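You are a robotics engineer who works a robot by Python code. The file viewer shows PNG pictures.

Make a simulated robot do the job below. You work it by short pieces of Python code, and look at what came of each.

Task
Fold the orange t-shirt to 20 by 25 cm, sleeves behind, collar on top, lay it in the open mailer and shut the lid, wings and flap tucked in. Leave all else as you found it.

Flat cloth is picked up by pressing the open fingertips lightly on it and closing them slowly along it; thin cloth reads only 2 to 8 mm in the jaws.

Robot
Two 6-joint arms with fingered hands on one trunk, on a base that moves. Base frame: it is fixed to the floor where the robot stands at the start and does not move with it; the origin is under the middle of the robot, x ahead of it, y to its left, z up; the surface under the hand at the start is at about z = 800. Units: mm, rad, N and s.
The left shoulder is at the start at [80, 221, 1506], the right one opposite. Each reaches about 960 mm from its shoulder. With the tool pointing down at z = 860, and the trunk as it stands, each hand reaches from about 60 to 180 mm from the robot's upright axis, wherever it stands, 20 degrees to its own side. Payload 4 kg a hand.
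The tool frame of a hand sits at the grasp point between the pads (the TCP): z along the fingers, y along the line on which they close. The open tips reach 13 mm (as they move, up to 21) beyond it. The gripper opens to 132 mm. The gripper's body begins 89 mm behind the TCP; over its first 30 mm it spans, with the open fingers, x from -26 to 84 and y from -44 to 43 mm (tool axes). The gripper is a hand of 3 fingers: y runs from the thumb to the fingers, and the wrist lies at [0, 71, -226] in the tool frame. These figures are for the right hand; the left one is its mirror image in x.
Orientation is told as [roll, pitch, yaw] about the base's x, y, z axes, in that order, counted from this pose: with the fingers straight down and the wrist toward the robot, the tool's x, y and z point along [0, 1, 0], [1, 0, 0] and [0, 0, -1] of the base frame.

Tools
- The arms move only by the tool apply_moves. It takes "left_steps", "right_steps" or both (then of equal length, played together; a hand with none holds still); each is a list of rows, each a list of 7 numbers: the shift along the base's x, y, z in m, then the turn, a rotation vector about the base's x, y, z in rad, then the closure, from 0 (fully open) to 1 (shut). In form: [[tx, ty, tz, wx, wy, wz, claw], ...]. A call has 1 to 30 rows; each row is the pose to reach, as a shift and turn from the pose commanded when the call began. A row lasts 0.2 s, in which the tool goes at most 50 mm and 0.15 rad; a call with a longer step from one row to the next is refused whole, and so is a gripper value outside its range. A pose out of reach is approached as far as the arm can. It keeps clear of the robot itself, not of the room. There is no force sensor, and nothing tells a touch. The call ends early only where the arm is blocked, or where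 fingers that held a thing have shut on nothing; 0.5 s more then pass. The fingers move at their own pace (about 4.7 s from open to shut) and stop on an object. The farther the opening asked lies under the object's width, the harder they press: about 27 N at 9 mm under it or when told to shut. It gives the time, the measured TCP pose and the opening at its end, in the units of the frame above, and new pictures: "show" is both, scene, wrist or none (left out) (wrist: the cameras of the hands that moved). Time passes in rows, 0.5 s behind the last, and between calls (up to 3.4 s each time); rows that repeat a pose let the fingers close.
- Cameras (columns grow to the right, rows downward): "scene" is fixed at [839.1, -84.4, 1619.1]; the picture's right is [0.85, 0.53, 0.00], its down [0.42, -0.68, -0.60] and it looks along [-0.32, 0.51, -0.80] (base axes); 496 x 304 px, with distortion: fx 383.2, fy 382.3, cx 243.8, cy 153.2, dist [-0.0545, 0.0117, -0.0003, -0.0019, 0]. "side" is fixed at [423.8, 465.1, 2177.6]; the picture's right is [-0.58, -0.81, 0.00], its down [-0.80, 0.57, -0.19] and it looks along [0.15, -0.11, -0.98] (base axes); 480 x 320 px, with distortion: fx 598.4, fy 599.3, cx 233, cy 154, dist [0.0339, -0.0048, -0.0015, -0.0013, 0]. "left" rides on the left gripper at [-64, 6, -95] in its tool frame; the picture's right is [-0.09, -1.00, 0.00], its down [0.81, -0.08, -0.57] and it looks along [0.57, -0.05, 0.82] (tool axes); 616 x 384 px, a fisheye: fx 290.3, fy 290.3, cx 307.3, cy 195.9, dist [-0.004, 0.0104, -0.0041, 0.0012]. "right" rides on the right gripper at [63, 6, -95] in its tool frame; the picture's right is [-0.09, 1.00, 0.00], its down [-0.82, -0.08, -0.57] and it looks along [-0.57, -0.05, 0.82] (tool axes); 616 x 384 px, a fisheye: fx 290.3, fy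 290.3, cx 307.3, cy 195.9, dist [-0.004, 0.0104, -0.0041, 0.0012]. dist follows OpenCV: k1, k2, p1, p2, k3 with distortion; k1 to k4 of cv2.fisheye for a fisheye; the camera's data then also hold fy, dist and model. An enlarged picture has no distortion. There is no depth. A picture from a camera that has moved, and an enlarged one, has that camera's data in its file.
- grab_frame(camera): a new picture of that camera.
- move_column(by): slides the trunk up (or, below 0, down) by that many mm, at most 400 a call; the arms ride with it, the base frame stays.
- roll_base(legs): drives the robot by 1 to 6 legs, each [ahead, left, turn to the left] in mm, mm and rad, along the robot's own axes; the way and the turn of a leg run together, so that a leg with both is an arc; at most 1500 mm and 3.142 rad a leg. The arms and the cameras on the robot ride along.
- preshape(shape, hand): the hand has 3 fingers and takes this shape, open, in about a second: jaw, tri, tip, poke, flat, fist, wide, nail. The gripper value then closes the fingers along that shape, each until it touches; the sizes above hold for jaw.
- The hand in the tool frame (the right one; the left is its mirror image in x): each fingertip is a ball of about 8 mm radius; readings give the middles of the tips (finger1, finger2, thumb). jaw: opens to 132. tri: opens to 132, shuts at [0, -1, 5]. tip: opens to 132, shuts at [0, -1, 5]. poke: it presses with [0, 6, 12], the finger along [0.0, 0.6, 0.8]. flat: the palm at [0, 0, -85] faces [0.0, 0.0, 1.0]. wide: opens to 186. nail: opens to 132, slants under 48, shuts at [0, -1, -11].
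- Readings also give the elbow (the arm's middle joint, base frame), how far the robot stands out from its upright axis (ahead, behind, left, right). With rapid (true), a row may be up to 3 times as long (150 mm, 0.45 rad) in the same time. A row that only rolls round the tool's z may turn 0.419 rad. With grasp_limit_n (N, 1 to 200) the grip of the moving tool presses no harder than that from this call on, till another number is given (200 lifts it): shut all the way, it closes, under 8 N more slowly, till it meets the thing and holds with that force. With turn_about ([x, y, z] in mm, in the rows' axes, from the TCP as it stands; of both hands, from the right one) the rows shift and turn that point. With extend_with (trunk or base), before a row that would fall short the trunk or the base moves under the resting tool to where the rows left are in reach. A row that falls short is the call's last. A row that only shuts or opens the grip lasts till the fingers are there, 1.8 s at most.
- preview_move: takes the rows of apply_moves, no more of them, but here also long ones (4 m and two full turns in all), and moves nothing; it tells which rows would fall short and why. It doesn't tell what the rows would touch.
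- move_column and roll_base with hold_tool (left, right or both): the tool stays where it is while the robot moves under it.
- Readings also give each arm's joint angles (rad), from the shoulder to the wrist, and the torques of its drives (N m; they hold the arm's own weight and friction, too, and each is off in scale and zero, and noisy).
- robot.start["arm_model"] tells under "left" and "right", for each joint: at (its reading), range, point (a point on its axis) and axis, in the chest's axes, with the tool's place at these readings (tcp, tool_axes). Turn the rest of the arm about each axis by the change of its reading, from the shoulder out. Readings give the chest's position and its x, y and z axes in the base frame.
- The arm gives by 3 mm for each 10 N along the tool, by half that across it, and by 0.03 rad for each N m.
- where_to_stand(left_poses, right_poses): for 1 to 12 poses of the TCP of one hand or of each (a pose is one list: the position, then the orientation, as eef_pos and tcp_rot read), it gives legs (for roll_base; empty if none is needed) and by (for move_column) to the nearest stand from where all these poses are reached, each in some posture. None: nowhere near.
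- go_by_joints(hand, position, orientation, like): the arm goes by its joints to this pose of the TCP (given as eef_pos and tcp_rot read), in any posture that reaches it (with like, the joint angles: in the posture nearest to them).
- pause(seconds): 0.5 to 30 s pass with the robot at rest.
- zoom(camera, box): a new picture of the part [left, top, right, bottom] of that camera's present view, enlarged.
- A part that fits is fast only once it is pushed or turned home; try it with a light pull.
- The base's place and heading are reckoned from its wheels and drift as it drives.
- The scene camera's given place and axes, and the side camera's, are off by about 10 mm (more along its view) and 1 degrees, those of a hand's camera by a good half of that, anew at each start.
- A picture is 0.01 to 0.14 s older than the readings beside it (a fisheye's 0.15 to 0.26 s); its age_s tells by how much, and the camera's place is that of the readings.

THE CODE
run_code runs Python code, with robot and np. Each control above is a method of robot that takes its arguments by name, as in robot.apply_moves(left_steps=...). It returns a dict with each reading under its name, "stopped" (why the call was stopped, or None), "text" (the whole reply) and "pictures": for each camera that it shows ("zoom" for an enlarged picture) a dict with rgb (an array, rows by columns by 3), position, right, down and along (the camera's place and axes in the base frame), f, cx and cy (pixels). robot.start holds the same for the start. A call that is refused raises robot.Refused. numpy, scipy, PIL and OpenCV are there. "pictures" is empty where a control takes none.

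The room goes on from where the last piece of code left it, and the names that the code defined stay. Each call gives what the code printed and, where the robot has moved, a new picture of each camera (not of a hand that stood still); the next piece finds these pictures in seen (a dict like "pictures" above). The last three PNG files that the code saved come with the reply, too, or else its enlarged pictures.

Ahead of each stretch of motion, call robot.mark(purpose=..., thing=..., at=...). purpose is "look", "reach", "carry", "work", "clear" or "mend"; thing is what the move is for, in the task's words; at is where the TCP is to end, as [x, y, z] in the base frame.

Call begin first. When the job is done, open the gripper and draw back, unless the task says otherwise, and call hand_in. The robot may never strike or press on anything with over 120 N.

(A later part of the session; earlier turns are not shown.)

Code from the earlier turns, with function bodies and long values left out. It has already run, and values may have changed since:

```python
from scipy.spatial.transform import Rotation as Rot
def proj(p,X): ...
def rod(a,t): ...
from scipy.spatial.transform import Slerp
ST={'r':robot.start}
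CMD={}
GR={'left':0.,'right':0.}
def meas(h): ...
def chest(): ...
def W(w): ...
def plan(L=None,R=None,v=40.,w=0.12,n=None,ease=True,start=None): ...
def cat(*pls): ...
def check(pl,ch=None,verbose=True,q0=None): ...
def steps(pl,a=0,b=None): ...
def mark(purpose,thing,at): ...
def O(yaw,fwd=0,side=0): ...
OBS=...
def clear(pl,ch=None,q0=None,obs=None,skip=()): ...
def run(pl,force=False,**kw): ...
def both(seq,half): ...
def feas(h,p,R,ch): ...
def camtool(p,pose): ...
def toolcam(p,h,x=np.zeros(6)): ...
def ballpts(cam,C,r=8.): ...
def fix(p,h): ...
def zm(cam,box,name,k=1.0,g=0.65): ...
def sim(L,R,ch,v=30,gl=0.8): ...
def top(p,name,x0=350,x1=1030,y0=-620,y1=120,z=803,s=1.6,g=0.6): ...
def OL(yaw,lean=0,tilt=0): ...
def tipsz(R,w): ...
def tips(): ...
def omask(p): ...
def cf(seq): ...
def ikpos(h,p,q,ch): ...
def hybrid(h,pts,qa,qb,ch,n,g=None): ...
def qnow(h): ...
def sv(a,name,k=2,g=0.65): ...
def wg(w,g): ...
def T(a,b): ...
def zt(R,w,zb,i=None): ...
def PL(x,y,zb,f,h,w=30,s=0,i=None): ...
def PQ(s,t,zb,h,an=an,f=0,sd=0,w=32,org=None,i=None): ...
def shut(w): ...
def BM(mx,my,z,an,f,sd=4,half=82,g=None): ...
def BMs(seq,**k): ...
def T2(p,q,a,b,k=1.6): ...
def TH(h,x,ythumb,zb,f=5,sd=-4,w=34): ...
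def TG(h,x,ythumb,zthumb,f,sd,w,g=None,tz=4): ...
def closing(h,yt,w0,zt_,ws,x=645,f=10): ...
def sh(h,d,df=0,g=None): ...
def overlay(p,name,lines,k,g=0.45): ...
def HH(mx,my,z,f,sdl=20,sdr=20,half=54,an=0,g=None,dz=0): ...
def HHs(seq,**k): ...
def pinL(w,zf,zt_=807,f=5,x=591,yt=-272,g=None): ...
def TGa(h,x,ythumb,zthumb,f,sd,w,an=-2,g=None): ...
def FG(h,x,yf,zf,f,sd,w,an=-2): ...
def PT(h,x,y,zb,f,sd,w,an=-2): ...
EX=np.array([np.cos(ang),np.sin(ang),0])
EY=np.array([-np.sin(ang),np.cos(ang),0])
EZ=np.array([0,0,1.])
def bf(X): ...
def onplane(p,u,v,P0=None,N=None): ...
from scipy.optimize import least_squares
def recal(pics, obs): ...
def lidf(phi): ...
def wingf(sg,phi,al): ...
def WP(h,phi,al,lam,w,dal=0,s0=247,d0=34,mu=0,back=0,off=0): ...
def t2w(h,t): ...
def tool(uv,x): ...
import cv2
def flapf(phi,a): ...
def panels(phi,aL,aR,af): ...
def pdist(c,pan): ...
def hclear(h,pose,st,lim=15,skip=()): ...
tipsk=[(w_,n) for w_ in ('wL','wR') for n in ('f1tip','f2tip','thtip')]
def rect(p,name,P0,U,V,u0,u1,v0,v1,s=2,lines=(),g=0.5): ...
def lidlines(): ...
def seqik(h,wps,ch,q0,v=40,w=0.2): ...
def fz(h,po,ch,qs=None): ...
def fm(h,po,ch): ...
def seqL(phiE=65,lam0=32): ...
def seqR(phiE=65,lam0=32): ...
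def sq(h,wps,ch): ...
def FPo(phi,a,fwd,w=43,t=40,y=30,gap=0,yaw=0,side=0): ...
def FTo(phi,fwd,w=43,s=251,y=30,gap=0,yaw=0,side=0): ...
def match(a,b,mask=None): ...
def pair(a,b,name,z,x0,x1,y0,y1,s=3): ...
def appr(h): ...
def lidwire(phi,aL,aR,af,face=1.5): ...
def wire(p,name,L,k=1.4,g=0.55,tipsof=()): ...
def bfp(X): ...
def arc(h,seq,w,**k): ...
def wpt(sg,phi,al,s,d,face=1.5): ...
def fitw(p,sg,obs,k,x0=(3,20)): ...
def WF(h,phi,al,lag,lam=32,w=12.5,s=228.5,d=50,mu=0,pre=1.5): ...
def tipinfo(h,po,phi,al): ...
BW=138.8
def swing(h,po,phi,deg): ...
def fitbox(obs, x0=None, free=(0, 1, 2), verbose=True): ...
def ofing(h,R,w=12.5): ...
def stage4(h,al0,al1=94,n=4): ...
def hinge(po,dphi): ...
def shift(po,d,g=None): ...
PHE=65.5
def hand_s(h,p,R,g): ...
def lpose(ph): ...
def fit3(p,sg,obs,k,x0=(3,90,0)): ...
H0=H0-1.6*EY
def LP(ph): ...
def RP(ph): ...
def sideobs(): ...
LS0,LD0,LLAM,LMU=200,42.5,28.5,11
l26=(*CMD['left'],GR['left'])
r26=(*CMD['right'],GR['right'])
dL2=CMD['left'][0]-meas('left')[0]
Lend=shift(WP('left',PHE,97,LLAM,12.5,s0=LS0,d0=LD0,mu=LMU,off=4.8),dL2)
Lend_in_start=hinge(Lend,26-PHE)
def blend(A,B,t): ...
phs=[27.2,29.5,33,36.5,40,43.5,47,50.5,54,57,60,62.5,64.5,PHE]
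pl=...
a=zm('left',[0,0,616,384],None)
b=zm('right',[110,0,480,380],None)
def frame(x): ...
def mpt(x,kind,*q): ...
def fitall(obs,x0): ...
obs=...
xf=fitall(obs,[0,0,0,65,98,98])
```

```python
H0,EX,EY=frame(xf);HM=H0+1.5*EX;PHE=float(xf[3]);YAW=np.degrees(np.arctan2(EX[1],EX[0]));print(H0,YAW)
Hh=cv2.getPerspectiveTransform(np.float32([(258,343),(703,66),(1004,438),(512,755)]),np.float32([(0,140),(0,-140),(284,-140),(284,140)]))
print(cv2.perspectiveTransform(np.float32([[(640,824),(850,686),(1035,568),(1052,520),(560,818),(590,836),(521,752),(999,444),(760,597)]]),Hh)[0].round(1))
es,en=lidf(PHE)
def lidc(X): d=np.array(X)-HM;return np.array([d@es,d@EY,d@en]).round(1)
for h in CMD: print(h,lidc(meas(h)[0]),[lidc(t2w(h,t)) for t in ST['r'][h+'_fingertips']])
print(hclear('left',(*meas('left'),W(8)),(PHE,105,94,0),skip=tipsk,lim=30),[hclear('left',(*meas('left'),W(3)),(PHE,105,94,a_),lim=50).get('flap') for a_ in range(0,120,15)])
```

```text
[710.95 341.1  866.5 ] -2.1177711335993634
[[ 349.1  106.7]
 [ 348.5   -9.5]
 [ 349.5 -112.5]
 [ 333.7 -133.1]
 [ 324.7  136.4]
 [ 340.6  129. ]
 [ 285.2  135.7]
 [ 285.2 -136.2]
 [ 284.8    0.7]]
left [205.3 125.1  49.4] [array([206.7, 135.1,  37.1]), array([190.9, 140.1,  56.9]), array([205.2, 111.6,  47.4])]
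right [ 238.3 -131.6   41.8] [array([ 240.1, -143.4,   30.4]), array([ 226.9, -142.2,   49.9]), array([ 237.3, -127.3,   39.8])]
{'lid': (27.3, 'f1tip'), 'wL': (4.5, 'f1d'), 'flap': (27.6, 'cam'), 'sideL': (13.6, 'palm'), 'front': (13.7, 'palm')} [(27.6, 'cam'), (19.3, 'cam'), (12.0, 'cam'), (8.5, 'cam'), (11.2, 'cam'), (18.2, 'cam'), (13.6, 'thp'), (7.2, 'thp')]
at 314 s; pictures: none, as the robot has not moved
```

```python
FD=64;FW=136;FR=22;SC=284.8
FOUT=np.array([(-FW,0)]+[(-FW+FR-FR*np.cos(a_),FD-FR+FR*np.sin(a_)) for a_ in np.linspace(0,np.pi/2,5)]+[(FW-FR+FR*np.sin(a_),FD-FR+FR*np.cos(a_)) for a_ in np.linspace(0,np.pi/2,5)]+[(FW,0)],np.float32)
for s0,d0,lam,mu in [(199,42.5,31,11),(196,42.5,30,13),(194,42.5,29,14)]:
    po=WP('left',PHE,96,lam,3,s0=s0,d0=d0,mu=mu)
    print(s0,lam,mu,lidc(po[0]),hclear('left',po,(PHE,96,90,0),skip=tipsk,lim=20),[hclear('left',po,(PHE,96,90,a_),lim=50).get('flap') for a_ in (45,60,75,90,100,105,110)])
def FPo(phi,a,fwd,w=43,t=40,y=30,gap=0,yaw=0,side=0):
    es,en=lidf(phi);ef,nf=flapf(phi,a);R=rod([0,0,1],np.radians(YAW))@O(yaw,fwd,side)
    th=HM+SC*es+y*EY+t*ef-(9.5+gap)*nf
    return (th-R@np.array([0,-(w/2+8.5),4.]),R,W(w))
def tipsl(po,phi=None):
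    es,en=lidf(PHE if phi is None else phi);w=132*(1-po[2])
    return [tuple(float(round((po[0]+po[1]@np.array(t)-HM)@v,1)) for v in (es,EY,en)) for t in ([12,w/2+8,4.5],[-12,w/2+8,4.5],[0,-w/2-8.5,4])]
for fwd,yaw,side,w in [(40,-25,0,46),(38,-25,8,46),(42,-15,10,42),(38,-30,0,52)]:
    k=dict(yaw=yaw,side=side,w=w,y=55)
    print(fwd,yaw,side,w)
    for a_ in (0,50,80,100):
        po=FPo(PHE,a_,fwd,t=52-8*np.radians(a_),**k);print('  ',a_,tipsl(po),hclear('right',po,(PHE,96,90,a_),skip=[('flap','thtip')],lim=8),fm('right',po,chest()))
```

```text
199 31 11 [202.4 135.1  44.3] {'wL': (2.6, 'thd'), 'sideL': (13.0, 'palm'), 'front': (13.4, 'palm')} [(17.4, 'cam'), (18.8, 'cam'), (15.7, 'palm'), (10.9, 'thp'), (5.5, 'thp'), (3.7, 'thp'), (2.0, 'thp')]
196 30 13 [199.4 135.3  44.2] {'wL': (2.3, 'thd'), 'sideL': (13.2, 'palm'), 'front': (13.0, 'palm')} [(20.4, 'cam'), (21.0, 'strap'), (15.8, 'palm'), (11.6, 'thp'), (6.2, 'thp'), (3.7, 'thp'), (2.5, 'thp')]
194 29 14 [197.4 135.3  44.1] {'wL': (2.1, 'thd'), 'sideL': (14.1, 'palm'), 'front': (13.6, 'palm')} [(22.1, 'cam'), (20.0, 'strap'), (15.2, 'palm'), (11.2, 'thp'), (5.9, 'thp'), (3.5, 'thp'), (2.6, 'thp')]
40 -25 0 46
   0 [(310.6, 39.5, -65.4), (314.9, 17.7, -56.2), (336.8, 55.0, -9.5)] {'flap': (-0.1, 'thd')} 0.214
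   50 [(294.9, 39.5, -27.5), (299.1, 17.7, -18.3), (321.0, 55.0, 28.4)] {'flap': (5.3, 'thd')} 0.324
   80 [(275.1, 39.5, -17.3), (279.3, 17.7, -8.1), (301.2, 55.0, 38.6)] {'lid': (-1.4, 'f2tip'), 'flap': (0.3, 'f2tip')} 0.374
   100 [(261.4, 39.5, -16.8), (265.6, 17.7, -7.6), (287.6, 55.0, 39.1)] {'lid': (-1.9, 'f2tip'), 'flap': (6.7, 'thd')} 0.404
38 -25 8 46
   0 [(307.6, 34.4, -62.2), (310.9, 13.7, -50.4), (336.8, 55.0, -9.5)] {'flap': (0.3, 'thd')} 0.274
   50 [(291.8, 34.4, -24.3), (295.1, 13.7, -12.5), (321.0, 55.0, 28.4)] {'lid': (6.7, 'f2tip'), 'flap': (5.6, 'thd')} 0.384
   80 [(272.1, 34.4, -14.1), (275.3, 13.7, -2.4), (301.2, 55.0, 38.6)] {'lid': (-7.1, 'f2tip'), 'flap': (-0.8, 'f2d')} 0.424
   100 [(258.4, 34.4, -13.6), (261.6, 13.7, -1.8), (287.6, 55.0, 39.1)] {'lid': (-7.7, 'f2tip'), 'flap': (6.7, 'thd')} 0.444
42 -15 10 42
   0 [(312.9, 44.6, -63.2), (313.6, 22.5, -53.9), (336.8, 55.0, -9.5)] {'flap': (-0.6, 'thd')} 0.264
   50 [(297.1, 44.6, -25.4), (297.8, 22.5, -16.0), (321.0, 55.0, 28.4)] {'flap': (5.1, 'thd')} 0.374
   80 [(277.3, 44.6, -15.2), (278.0, 22.5, -5.9), (301.2, 55.0, 38.6)] {'lid': (-3.6, 'f2tip'), 'flap': (-0.5, 'f2tip')} 0.424
   100 [(263.6, 44.6, -14.6), (264.3, 22.5, -5.3), (287.6, 55.0, 39.1)] {'lid': (-4.2, 'f2tip'), 'flap': (6.9, 'thd')} 0.444
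38 -30 0 52
   0 [(307.1, 31.1, -67.7), (312.5, 10.4, -56.9), (336.8, 55.0, -9.5)] {'flap': (0.4, 'thd')} 0.234
   50 [(291.3, 31.1, -29.8), (296.7, 10.4, -19.1), (321.0, 55.0, 28.4)] {'flap': (5.5, 'thd')} 0.334
   80 [(271.5, 31.1, -19.6), (276.9, 10.4, -8.9), (301.2, 55.0, 38.6)] {'lid': (-0.6, 'f2tip'), 'flap': (2.4, 'f2tip')} 0.394
   100 [(257.8, 31.1, -19.1), (263.2, 10.4, -8.3), (287.6, 55.0, 39.1)] {'lid': (-1.2, 'f2tip'), 'flap': (6.5, 'thd')} 0.414
at 314 s; pictures: none, as the robot has not moved
```

```python
dL2=CMD['left'][0]-meas('left')[0];print(dL2)
tg=shift(WP('left',PHE,97,31,12.5,s0=197.5,d0=42,mu=13),dL2)
c0=(*CMD['left'],GR['left'])
pl={'left':[blend(c0,tg,t) for t in (0.3,0.7,1)]+[(tg[0],tg[1],1.0)]*2}
mark('reach','the lid\'s left wing',tg[0]);check(pl)
run(pl,grasp_limit_n=25);tips()
print(lidc(meas('left')[0]),[lidc(t2w('left',t)) for t in ST['r']['left_fingertips']])
a=zm('left',[0,0,616,384],None);a2=zm('left',[210,110,430,290],'l2.png',1.5,0.5)
wire(a,'l.png',lidwire(PHE,97,94,0),1.7,0.5,tipsof=['left'])
```

```text
[ 2.49 -1.57 -1.67]
left 5 rows bad [] min margin 0.57 (2, 2) max dq 0.08 q [0.2, 0.22, 0.6, 1.94, -1.37, -0.8]
t 316.5 stopped None base [-96.9, 320.7, 0.006] chest [-92.4, 319.0, 1499.6]
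  left [517.3, 482.6, 912.8] [-95.51   4.87  74.48] w 5.0 q [0.19, 0.19, 0.0, 0.67, 1.94, -1.36, -0.78] cmd [519.87 481.36 911.46]
  right [474.1, 218.4, 929.7] [ 97.63   6.53 -90.3 ] w 2.6 q [-0.2, -0.07, 0.0, 1.02, 2.53, -0.92, -1.08] cmd [476.07 219.22 927.83]
left [[-12.2, 10.4, 4.4], [12.5, 11.9, 5.5], [-0.7, -4.1, 1.9]] bottoms [916.44 891.92 906.02] tau [-1.61, 10.17, 1.15, 5.42, 0.4, -1.25, -0.3]
right [[11.9, 10.5, 4.6], [-12.8, 13.3, 5.9], [0.6, -4.4, 2.0]] bottoms [932.83 908.36 923.06] tau [-0.92, 6.14, 0.48, 6.28, -0.12, -0.6, -0.02]
[200.8 134.3  44. ] [array([200.5, 144.6,  31. ]), array([187.1, 143.3,  51.8]), array([200.5, 129.9,  42.6])]
at 317 s; pictures: scene, left, side, l2.png, l.png
```

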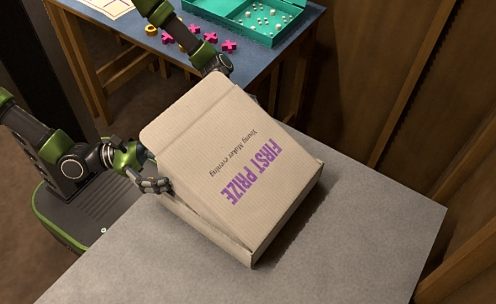

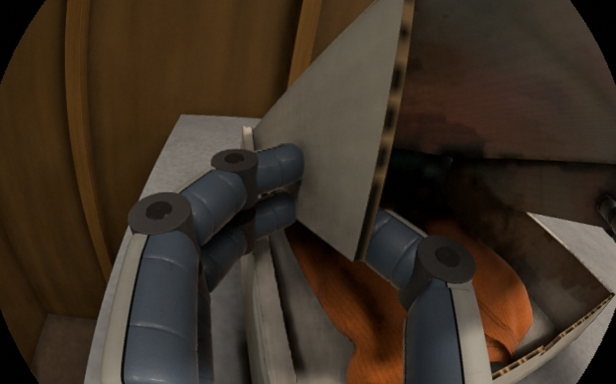

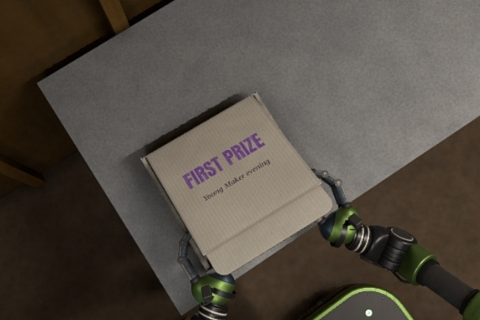

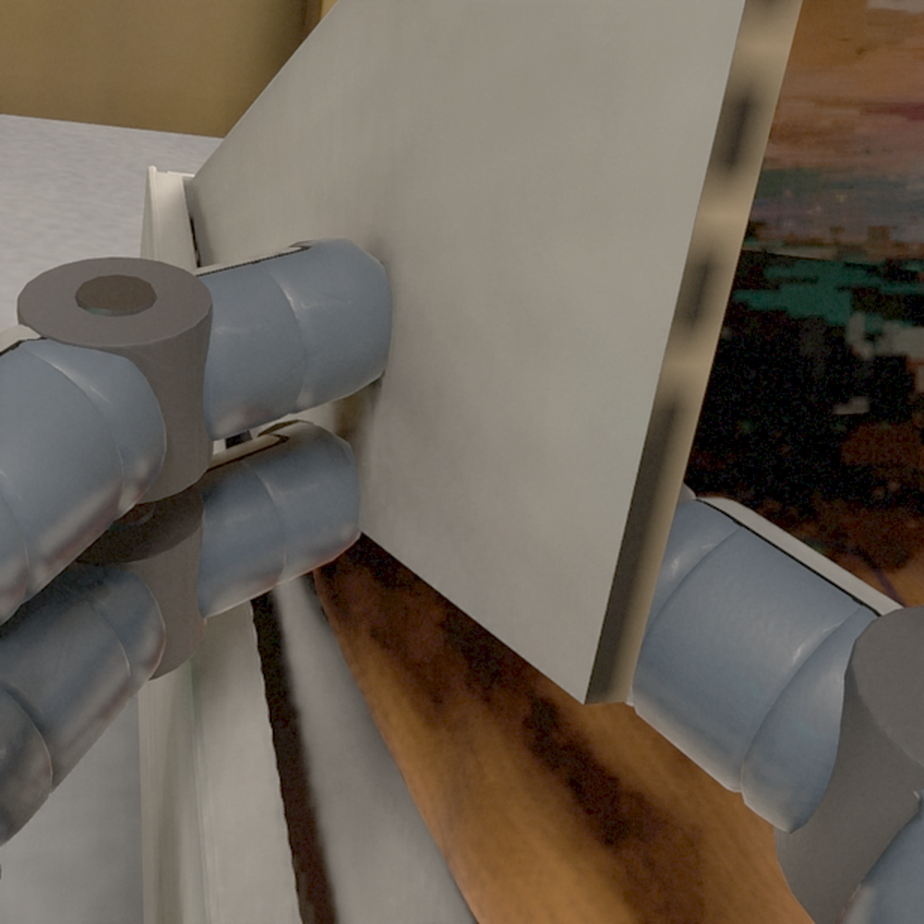

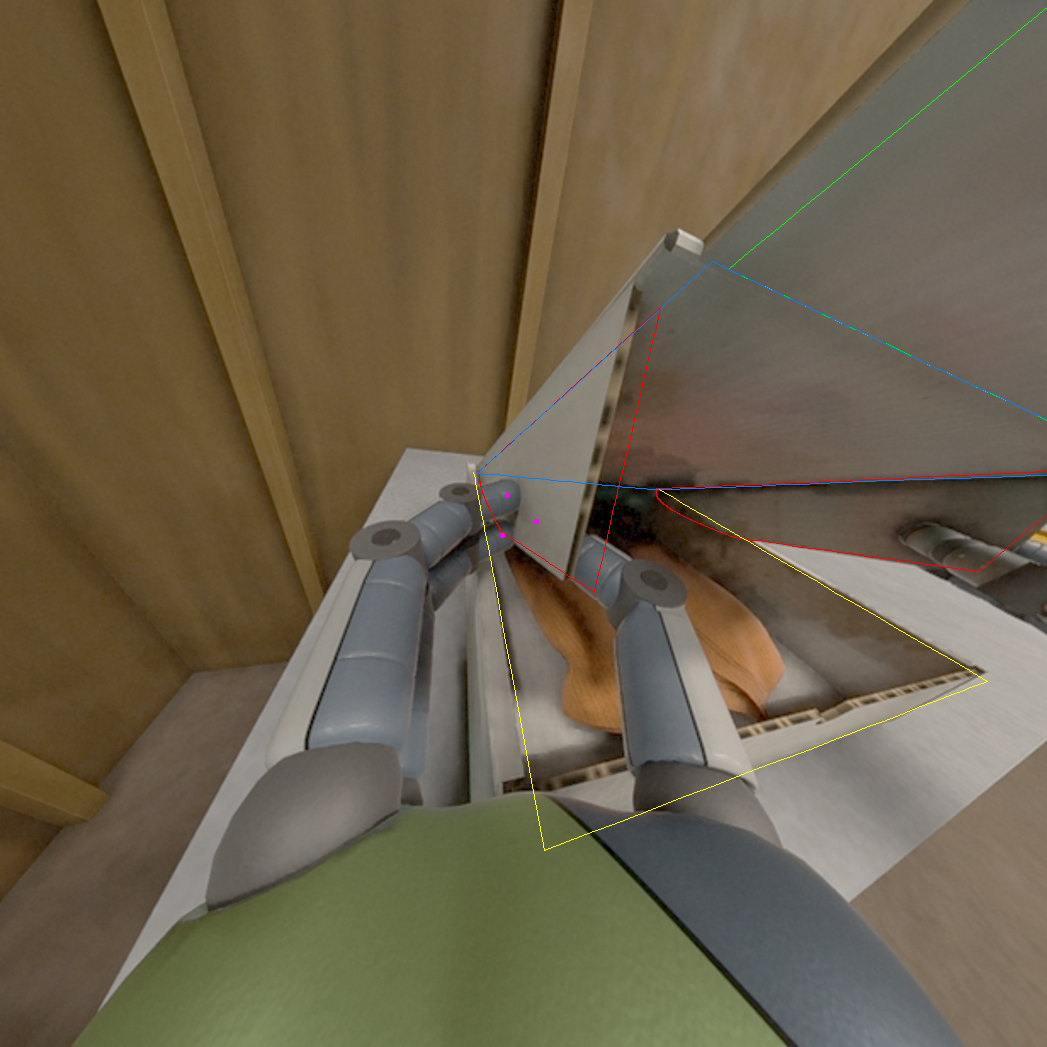

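```python
obs=[(a,1.7,(677,250),'l',284,138.3,1.5),(a,1.7,(635,287),'w',1,275,1.5),(a,1.7,(571,581),'w',1,253,58.5),(a,1.7,(524,779),'b',-285,143.3,0),(a,1.7,(973,669),'b',-287,-143.3,0),(a,1.7,(475,464),'b',0,143.3,0)]
b=zm('right',[110,0,480,380],None);wire(b,'r.png',lidwire(PHE,97,94,0),1.5,0.42,tipsof=['right'])
xf=fitall(obs,[0,0,0,65,98,94])
def lp(s,y,n):
    es,en=lidf(PHE);return HM+s*es+y*EY+n*en
KF=dict(yaw=-28,side=-3,w=58,y=62);FWD=38
for a_ in (0,50,65,80,90,100,105):
    po=FPo(PHE,a_,FWD,t=52-8*np.radians(a_),**KF);print('  ',a_,tipsl(po),hclear('right',po,(PHE,96,90,a_),skip=[('flap','thtip')],lim=8),fm('right',po,chest()))
c0=(*CMD['right'],W(22));pre=FPo(PHE,0,FWD,t=52,gap=10,**KF)
def Rm(t): return blend(c0,pre,t)[1]
wps=[(lp(282,-132,64),Rm(0.04),W(24)),(lp(340,-122,66),Rm(0.22),W(30)),(lp(384,-85,30),Rm(0.5),W(40)),(lp(384,-25,-25),Rm(0.78),W(50)),(lp(352,25,-52),Rm(0.96),W(58)),pre]
pl=cat({'right':[c0]},plan(R=wps,v=26,w=0.11,start={'right':[c0]}))
check(pl);print([min([v+(k,) for k,v in hclear('right',po,(PHE,96,89,0),lim=40).items()]+[(40,)]) for po in pl['right']])
clear(pl,obs={'table':OBS['table']});print(robot.preview_move(**steps(pl))['text'][:200])
```

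```text
fit [ 5.78 -0.79 -0.41 63.94 92.86 94.  ] res [-0.6  0.5 -0.2  1.7 -0.2 -2.3  0.8  2.6  0.   0.4 -0.3  2.4]
   0 [(304.9, 39.9, -74.2), (310.4, 18.4, -65.2), (336.8, 62.0, -9.5)] {'flap': (0.5, 'thd')} 0.184
   50 [(289.1, 39.9, -36.3), (294.6, 18.4, -27.3), (321.0, 62.0, 28.4)] {'flap': (5.5, 'thd')} 0.294
   65 [(279.6, 39.9, -29.8), (285.2, 18.4, -20.8), (311.6, 62.0, 34.9)] {'flap': (6.3, 'thd')} 0.324
   80 [(269.3, 39.9, -26.2), (274.9, 18.4, -17.1), (301.2, 62.0, 38.6)] {'lid': (7.6, 'f2tip'), 'flap': (6.7, 'thd')} 0.344
   90 [(262.4, 39.9, -25.3), (267.9, 18.4, -16.2), (294.3, 62.0, 39.4)] {'lid': (6.7, 'f2tip'), 'flap': (6.6, 'thd')} 0.354
   100 [(255.6, 39.9, -25.6), (261.2, 18.4, -16.5), (287.6, 62.0, 39.1)] {'lid': (7.0, 'f2tip'), 'flap': (6.4, 'thd')} 0.364
   105 [(252.4, 39.9, -26.2), (257.9, 18.4, -17.1), (284.3, 62.0, 38.5)] {'lid': (7.6, 'f2tip'), 'flap': (6.2, 'thd')} 0.374
right 20 rows bad [] min margin 0.15 (18, 4) max dq 0.37 q [-0.65, 0.28, 1.76, 0.19, -1.85, 1.14]
[(-1.3, 'f2tip', 'wR'), (-0.9, 'f2tip', 'wR'), (1.6, 'f2tip', 'wR'), (16.8, 'f2tip', 'wR'), (34.9, 'f2tip', 'wR'), (40,), (36.7, 'f1tip', 'flap'), (26.5, 'f1tip', 'flap'), (18.5, 'f1tip', 'flap'), (16.2, 'f1tip', 'flap'), (19.5, 'f1tip', 'flap'), (17.8, 'f2tip', 'flap'), (17.1, 'f2tip', 'flap'), (24.5, 'f2tip', 'flap'), (29.4, 'thtip', 'flap'), (20.8, 'thtip', 'flap'), (14.9, 'thtip', 'flap'), (12.0, 'thtip', 'flap'), (10.0, 'thtip', 'flap'), (9.8, 'thtip', 'flap')]
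clear {('right', 'table'): (70, 0, 'palm')} arms (91, 19, 'cam', 'fing')
every row is in reach
right fingertips at the last pose, as now bent (base frame): [[455.0, 402.0, 1059.0], [448.0, 379.0, 1054.0], [439.0, 399.0, 1050.0]]
at 317 s; pictures: scene, side, r.png
```

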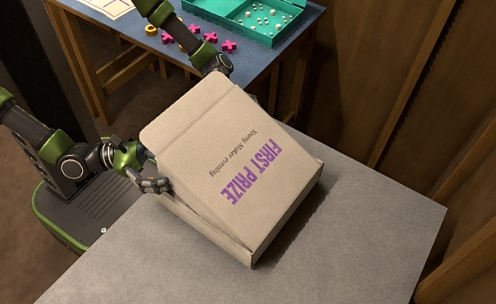

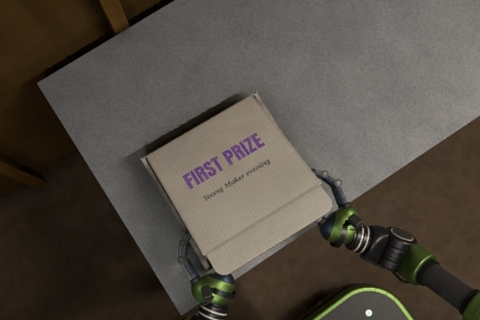

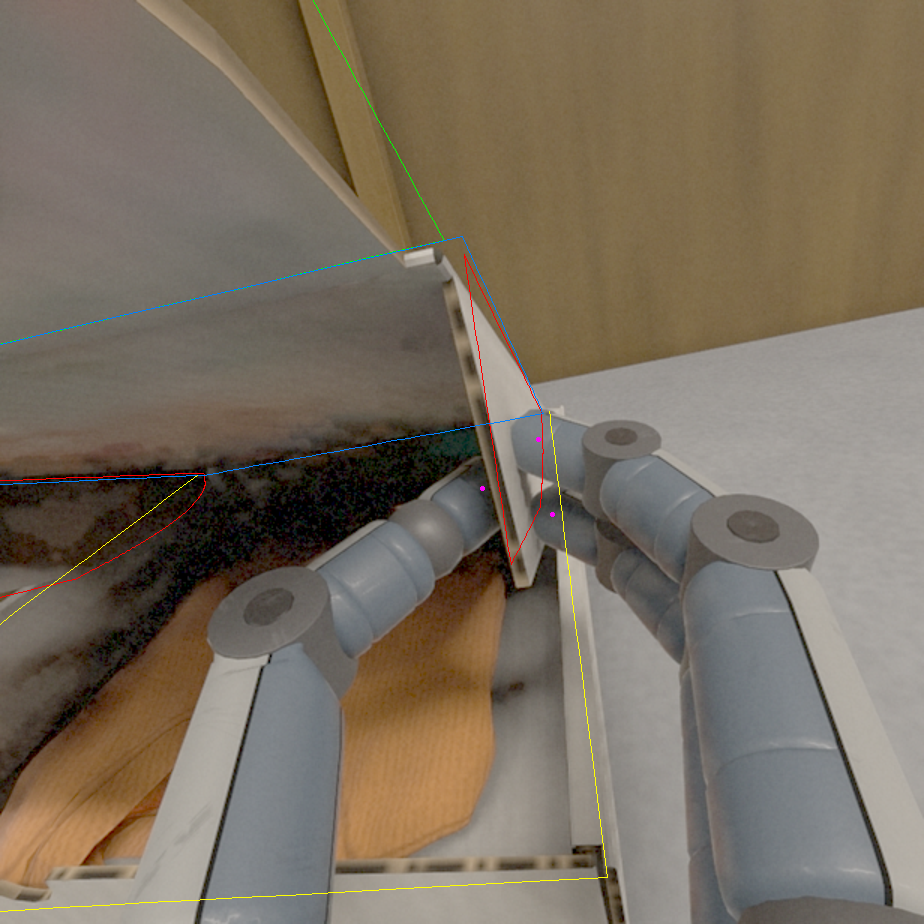

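```python
obs+=[(b,1.5,(441,263),'l',284,-138.3,1.5),(b,1.5,(444,283),'w',-1,275,1.5),(b,1.5,(518,586),'w',-1,253,58.5),(b,1.5,(573,846),'b',-285,-143.3,0)]
xf=fitall(obs,[0,0,0,65,98,94])
H0,EX,EY=frame(xf);HM=H0+1.5*EX;PHE=float(xf[3]);YAW=np.degrees(np.arctan2(EX[1],EX[0]));print(H0,YAW,PHE)
es,en=lidf(PHE);print(lidc(meas('right')[0]),lidc(meas('left')[0]))
c0=(*CMD['right'],W(24));pre=FPo(PHE,0,FWD,t=52,gap=10,**KF)
wps=[(lp(282,-135,64),Rm(0.04),W(26)),(lp(340,-124,66),Rm(0.22),W(31)),(lp(386,-85,30),Rm(0.5),W(40)),(lp(386,-25,-25),Rm(0.78),W(50)),(lp(352,25,-52),Rm(0.96),W(58)),pre]
pl=cat({'right':[c0]},plan(R=wps,v=26,w=0.11,start={'right':[c0]}))
print([min([v+(k,) for k,v in hclear('right',po,(PHE,93,89,0),lim=40).items()]+[(40,)])[0] for po in pl['right']])
mark('reach','the lid\'s flap',pre[0]);run(pl,grasp_limit_n=200);tips()
a=zm('left',[0,0,616,384],None);b=zm('right',[0,0,616,384],None)
wire(a,'l.png',lidwire(PHE,93,89,0),1.5,0.5,tipsof=['left','right']);wire(b,'r.png',lidwire(PHE,93,89,0,-1.5),1.7,0.6,tipsof=['right'])
zs=zm('scene',[120,110,340,280],'s.png',2.6,0.55)
```

```text
fit [ 3.28 -1.01 -1.09 64.66 96.17 89.33] res [-1.5  1.8 -1.2  3.1  0.1 -0.3 -0.2  3.3  0.8  1.  -0.2  2.5 -0.4 -1.5  0.2 -1.3 -0.3 -2.8  1.   1.6]
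[714.19 339.97 866.5 ] -3.2049467768824833 64.65897436442053
[ 238.9 -134.8   43.2] [206.  131.4  46.3]
[2.9, 3.3, 5.3, 18.5, 35.7, 40, 36.7, 26.4, 18.8, 17.3, 21.2, 19.4, 18.8, 26.0, 31.6, 22.2, 15.4, 12.0, 10.0, 9.8]
t 322.0 stopped None base [-96.9, 320.7, 0.006] chest [-92.0, 319.8, 1499.6]
  left [517.0, 482.9, 912.6] [-95.4    4.81  74.48] w 4.3 q [0.19, 0.18, 0.0, 0.68, 1.94, -1.35, -0.77] cmd [519.87 481.36 911.46]
  right [444.8, 401.0, 1054.5] [ 17.3  -34.49 -35.58] w 57.8 q [-0.65, 0.28, 0.0, 1.76, 0.18, -1.85, 1.17] cmd [ 446.25  400.69 1052.7 ]
left [[-11.5, 8.8, 4.3], [11.8, 11.3, 4.6], [-0.3, -4.9, 2.3]] bottoms [915.67 892.38 905.52] tau [-0.48, 10.28, 1.42, 4.32, 0.42, -0.93, -0.02]
right [[12.1, 37.1, 4.4], [-12.4, 37.0, 5.0], [0.1, -38.0, 4.2]] bottoms [1067.01 1060.48 1021.7 ] tau [0.44, 14.86, 0.44, 8.42, 0.1, 0.2, -0.03]
at 322 s; pictures: scene, right, side, l.png, r.png, s.png
```

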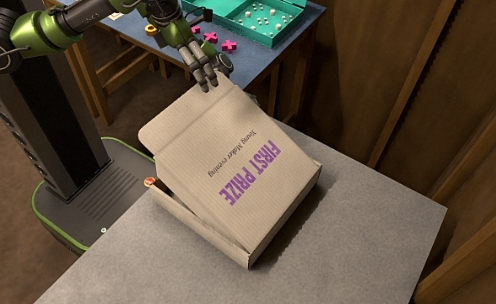

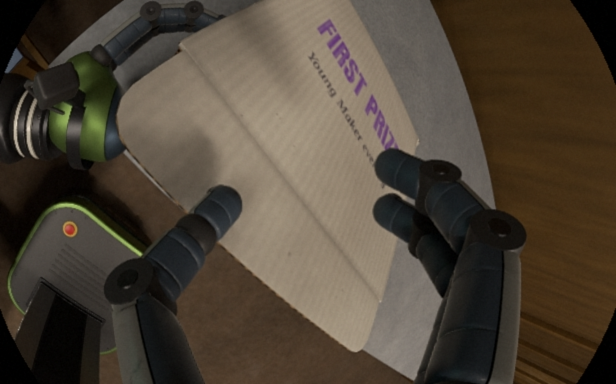

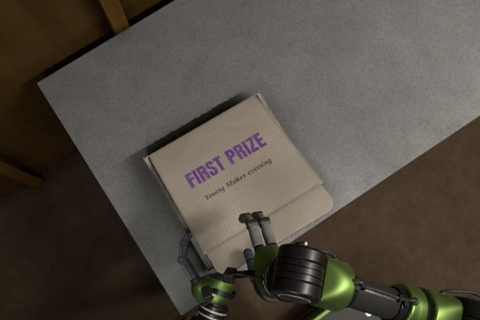

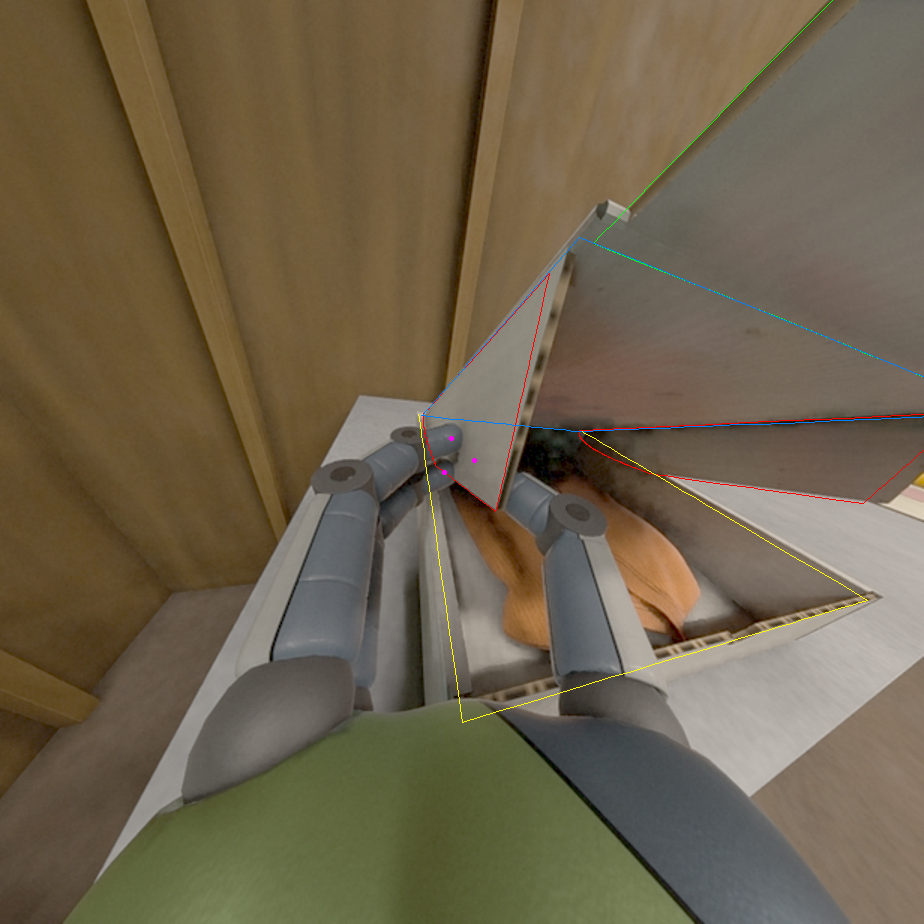

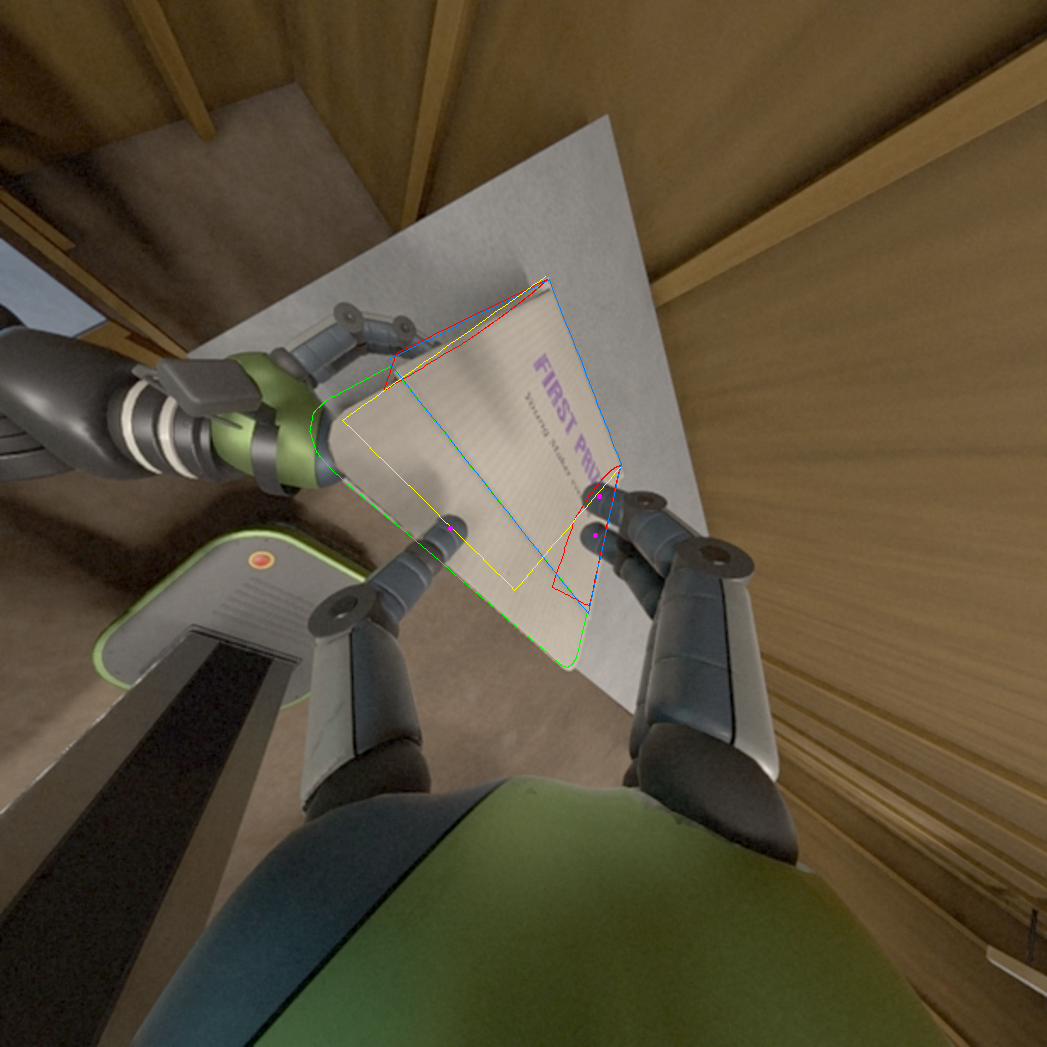

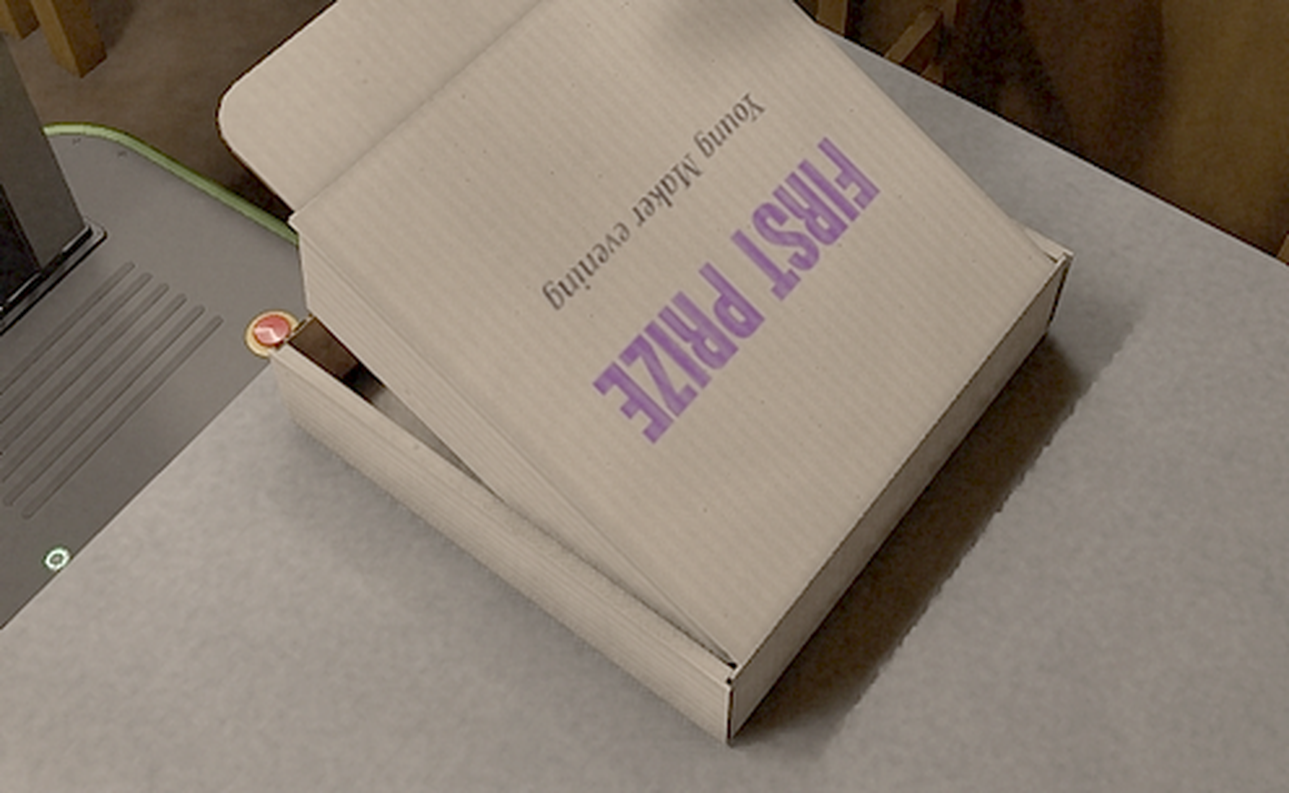

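```python
b2=zm('right',[100,20,440,370],None);wire(b2,'r.png',[],1.8,0.8,tipsof=['right'])
zd=zm('side',[130,80,360,290],'d.png',2.8,0.7)
```

```text
at 322 s; pictures: r.png, d.png
```

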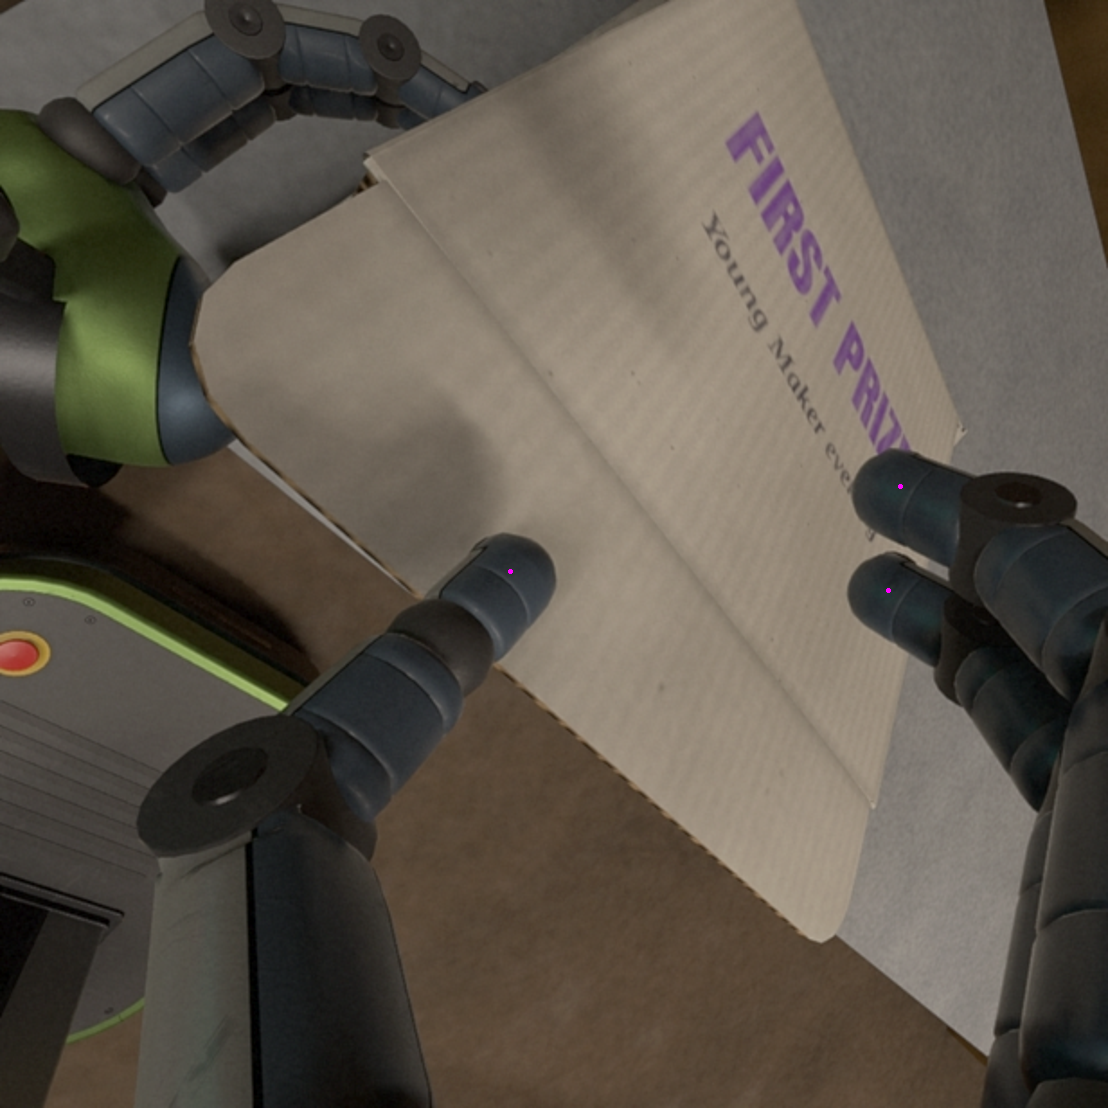

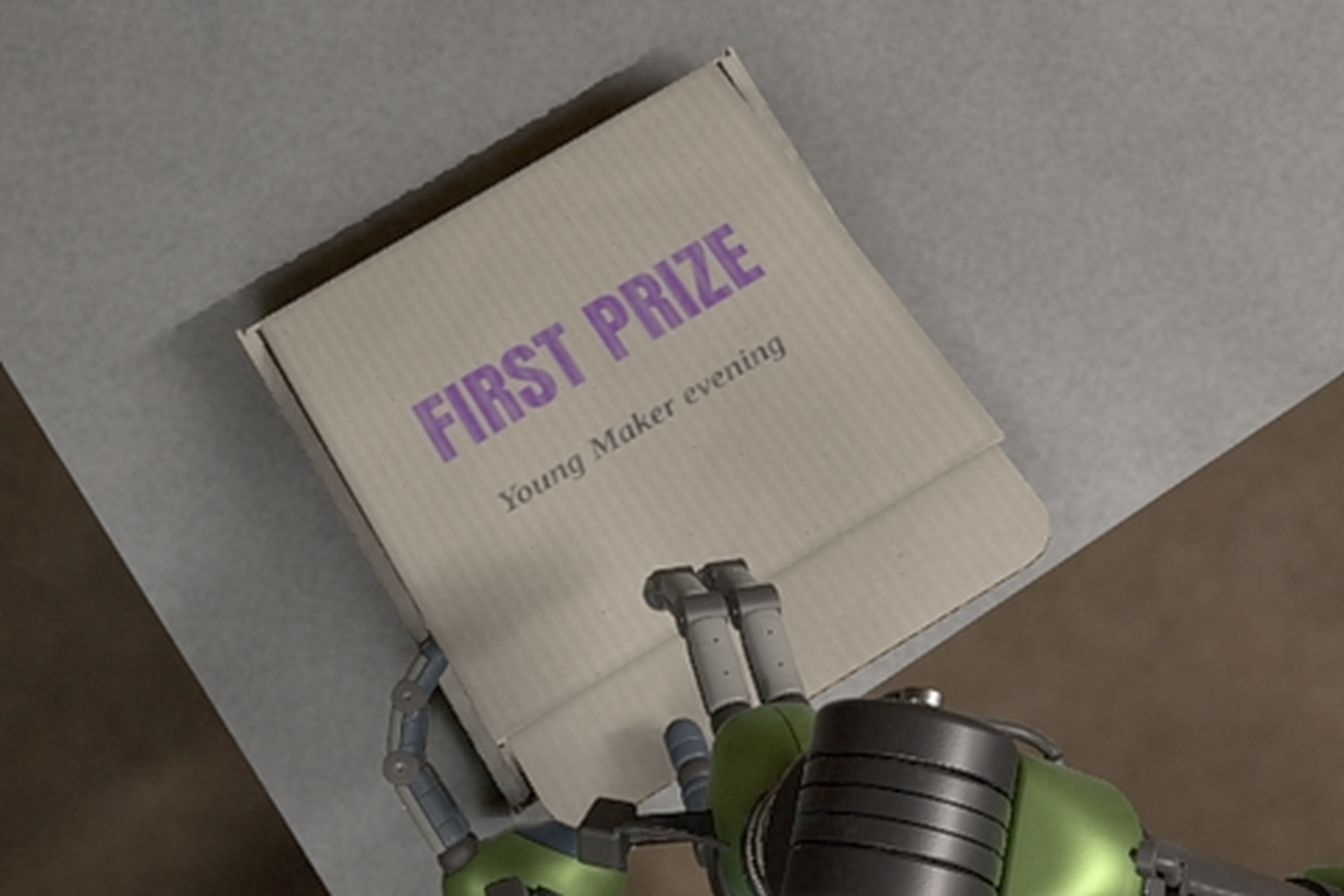

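```python
_mpt=mpt
def mpt(x,kind,*q):
    X=_mpt(x,kind,*q)
    if len(x)>6: X=X+(x[7] if kind=='b' else x[6])*EZ
    return X
obs=[(a,1.5,(608,220),'l',284,138.3,1.5),(a,1.5,(569,253),'w',1,275,1.5),(a,1.5,(507,511),'w',1,253,58.5),(a,1.5,(471,693),'b',-285,143.3,0),(a,1.5,(868,594),'b',-287,-143.3,0),(a,1.5,(888,502),'w',-1,253,58.5),
 (b2,1.8,(366,161),'l',284,140,-1.5),(b2,1.8,(876,807),'l',284,-140,-1.5),(b2,1.8,(957,420),'l',0,-140,-1.5),(b,1.7,(551,290),'l',0,140,-1.5)]
x1=fitall(obs,[0,0,0,65,96,90]);x2=fitall(obs,[0,0,0,65,96,90,0,0])
for x in (x1,x2):
    o,ex,ey=frame(x);ph=np.radians(x[3]);es_=-np.sin(ph)*ex+np.cos(ph)*EZ;en_=-np.cos(ph)*ex-np.sin(ph)*EZ;hm=mpt(x,'l',0,0,0)
    c=lambda X:np.array([(X-hm)@es_,(X-hm)@ey,(X-hm)@en_]).round(1)
    print('thumb',c(t2w('right',ST['r']['right_fingertips'][2])),'left tips',[c(t2w('left',t)) for t in ST['r']['left_fingertips']])
    print([c(onplane(b2,u/1.8,v/1.8,hm-1.5*en_,en_)) for u,v in [(300,487),(560,722),(780,918),(520,340),(700,590)]])
```

```text
fit [-1.98 -8.01 -0.62 63.9  90.91 77.17] res [-0.   0.6  0.4  1.8 -0.  -1.5  0.6  2.2  1.1  1.  -0.  -0.1  0.3 -1.3  0.4 -0.1  0.1 -0.4  0.2 -0.8]
fit [-1.45 -7.77 -0.65 64.61 91.21 77.49  3.08  2.35] res [ 0.1  0.5  0.5  1.6 -0.1 -1.4  0.6  1.6  1.4  0.8 -0.  -0.1 -0.1 -1.3  0.2  0.1  0.7 -0.5  0.6 -1.2]
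thumb [338.   67.4 -16.1] left tips [array([205.5, 146.4,  37. ]), array([192.9, 146.4,  56.8]), array([204.5, 132.3,  47.8])]
[array([347.4, 101.8,  -1.5]), array([348.5,  28.6,  -1.5]), array([349.5, -86.5,  -1.5]), array([284.4,  93.7,  -1.5]), array([288.4,   6.8,  -1.5])]
thumb [337.   67.  -17.3] left tips [array([205.1, 146.1,  37.5]), array([192.8, 146.1,  57.4]), array([204.3, 131.9,  48.3])]
[array([346.1, 101.3,  -1.5]), array([347.1,  27.3,  -1.5]), array([348.1, -89.1,  -1.5]), array([283.1,  93.3,  -1.5]), array([287.1,   6. ,  -1.5])]
at 322 s; pictures: none, as the robot has not moved
```

```python
zs=zm('scene',[140,140,260,250],'s.png',3,0.6)
a3=zm('left',[430,140,616,300],'l.png',1.6,0.45)
```

```text
at 322 s; pictures: s.png, l.png
```

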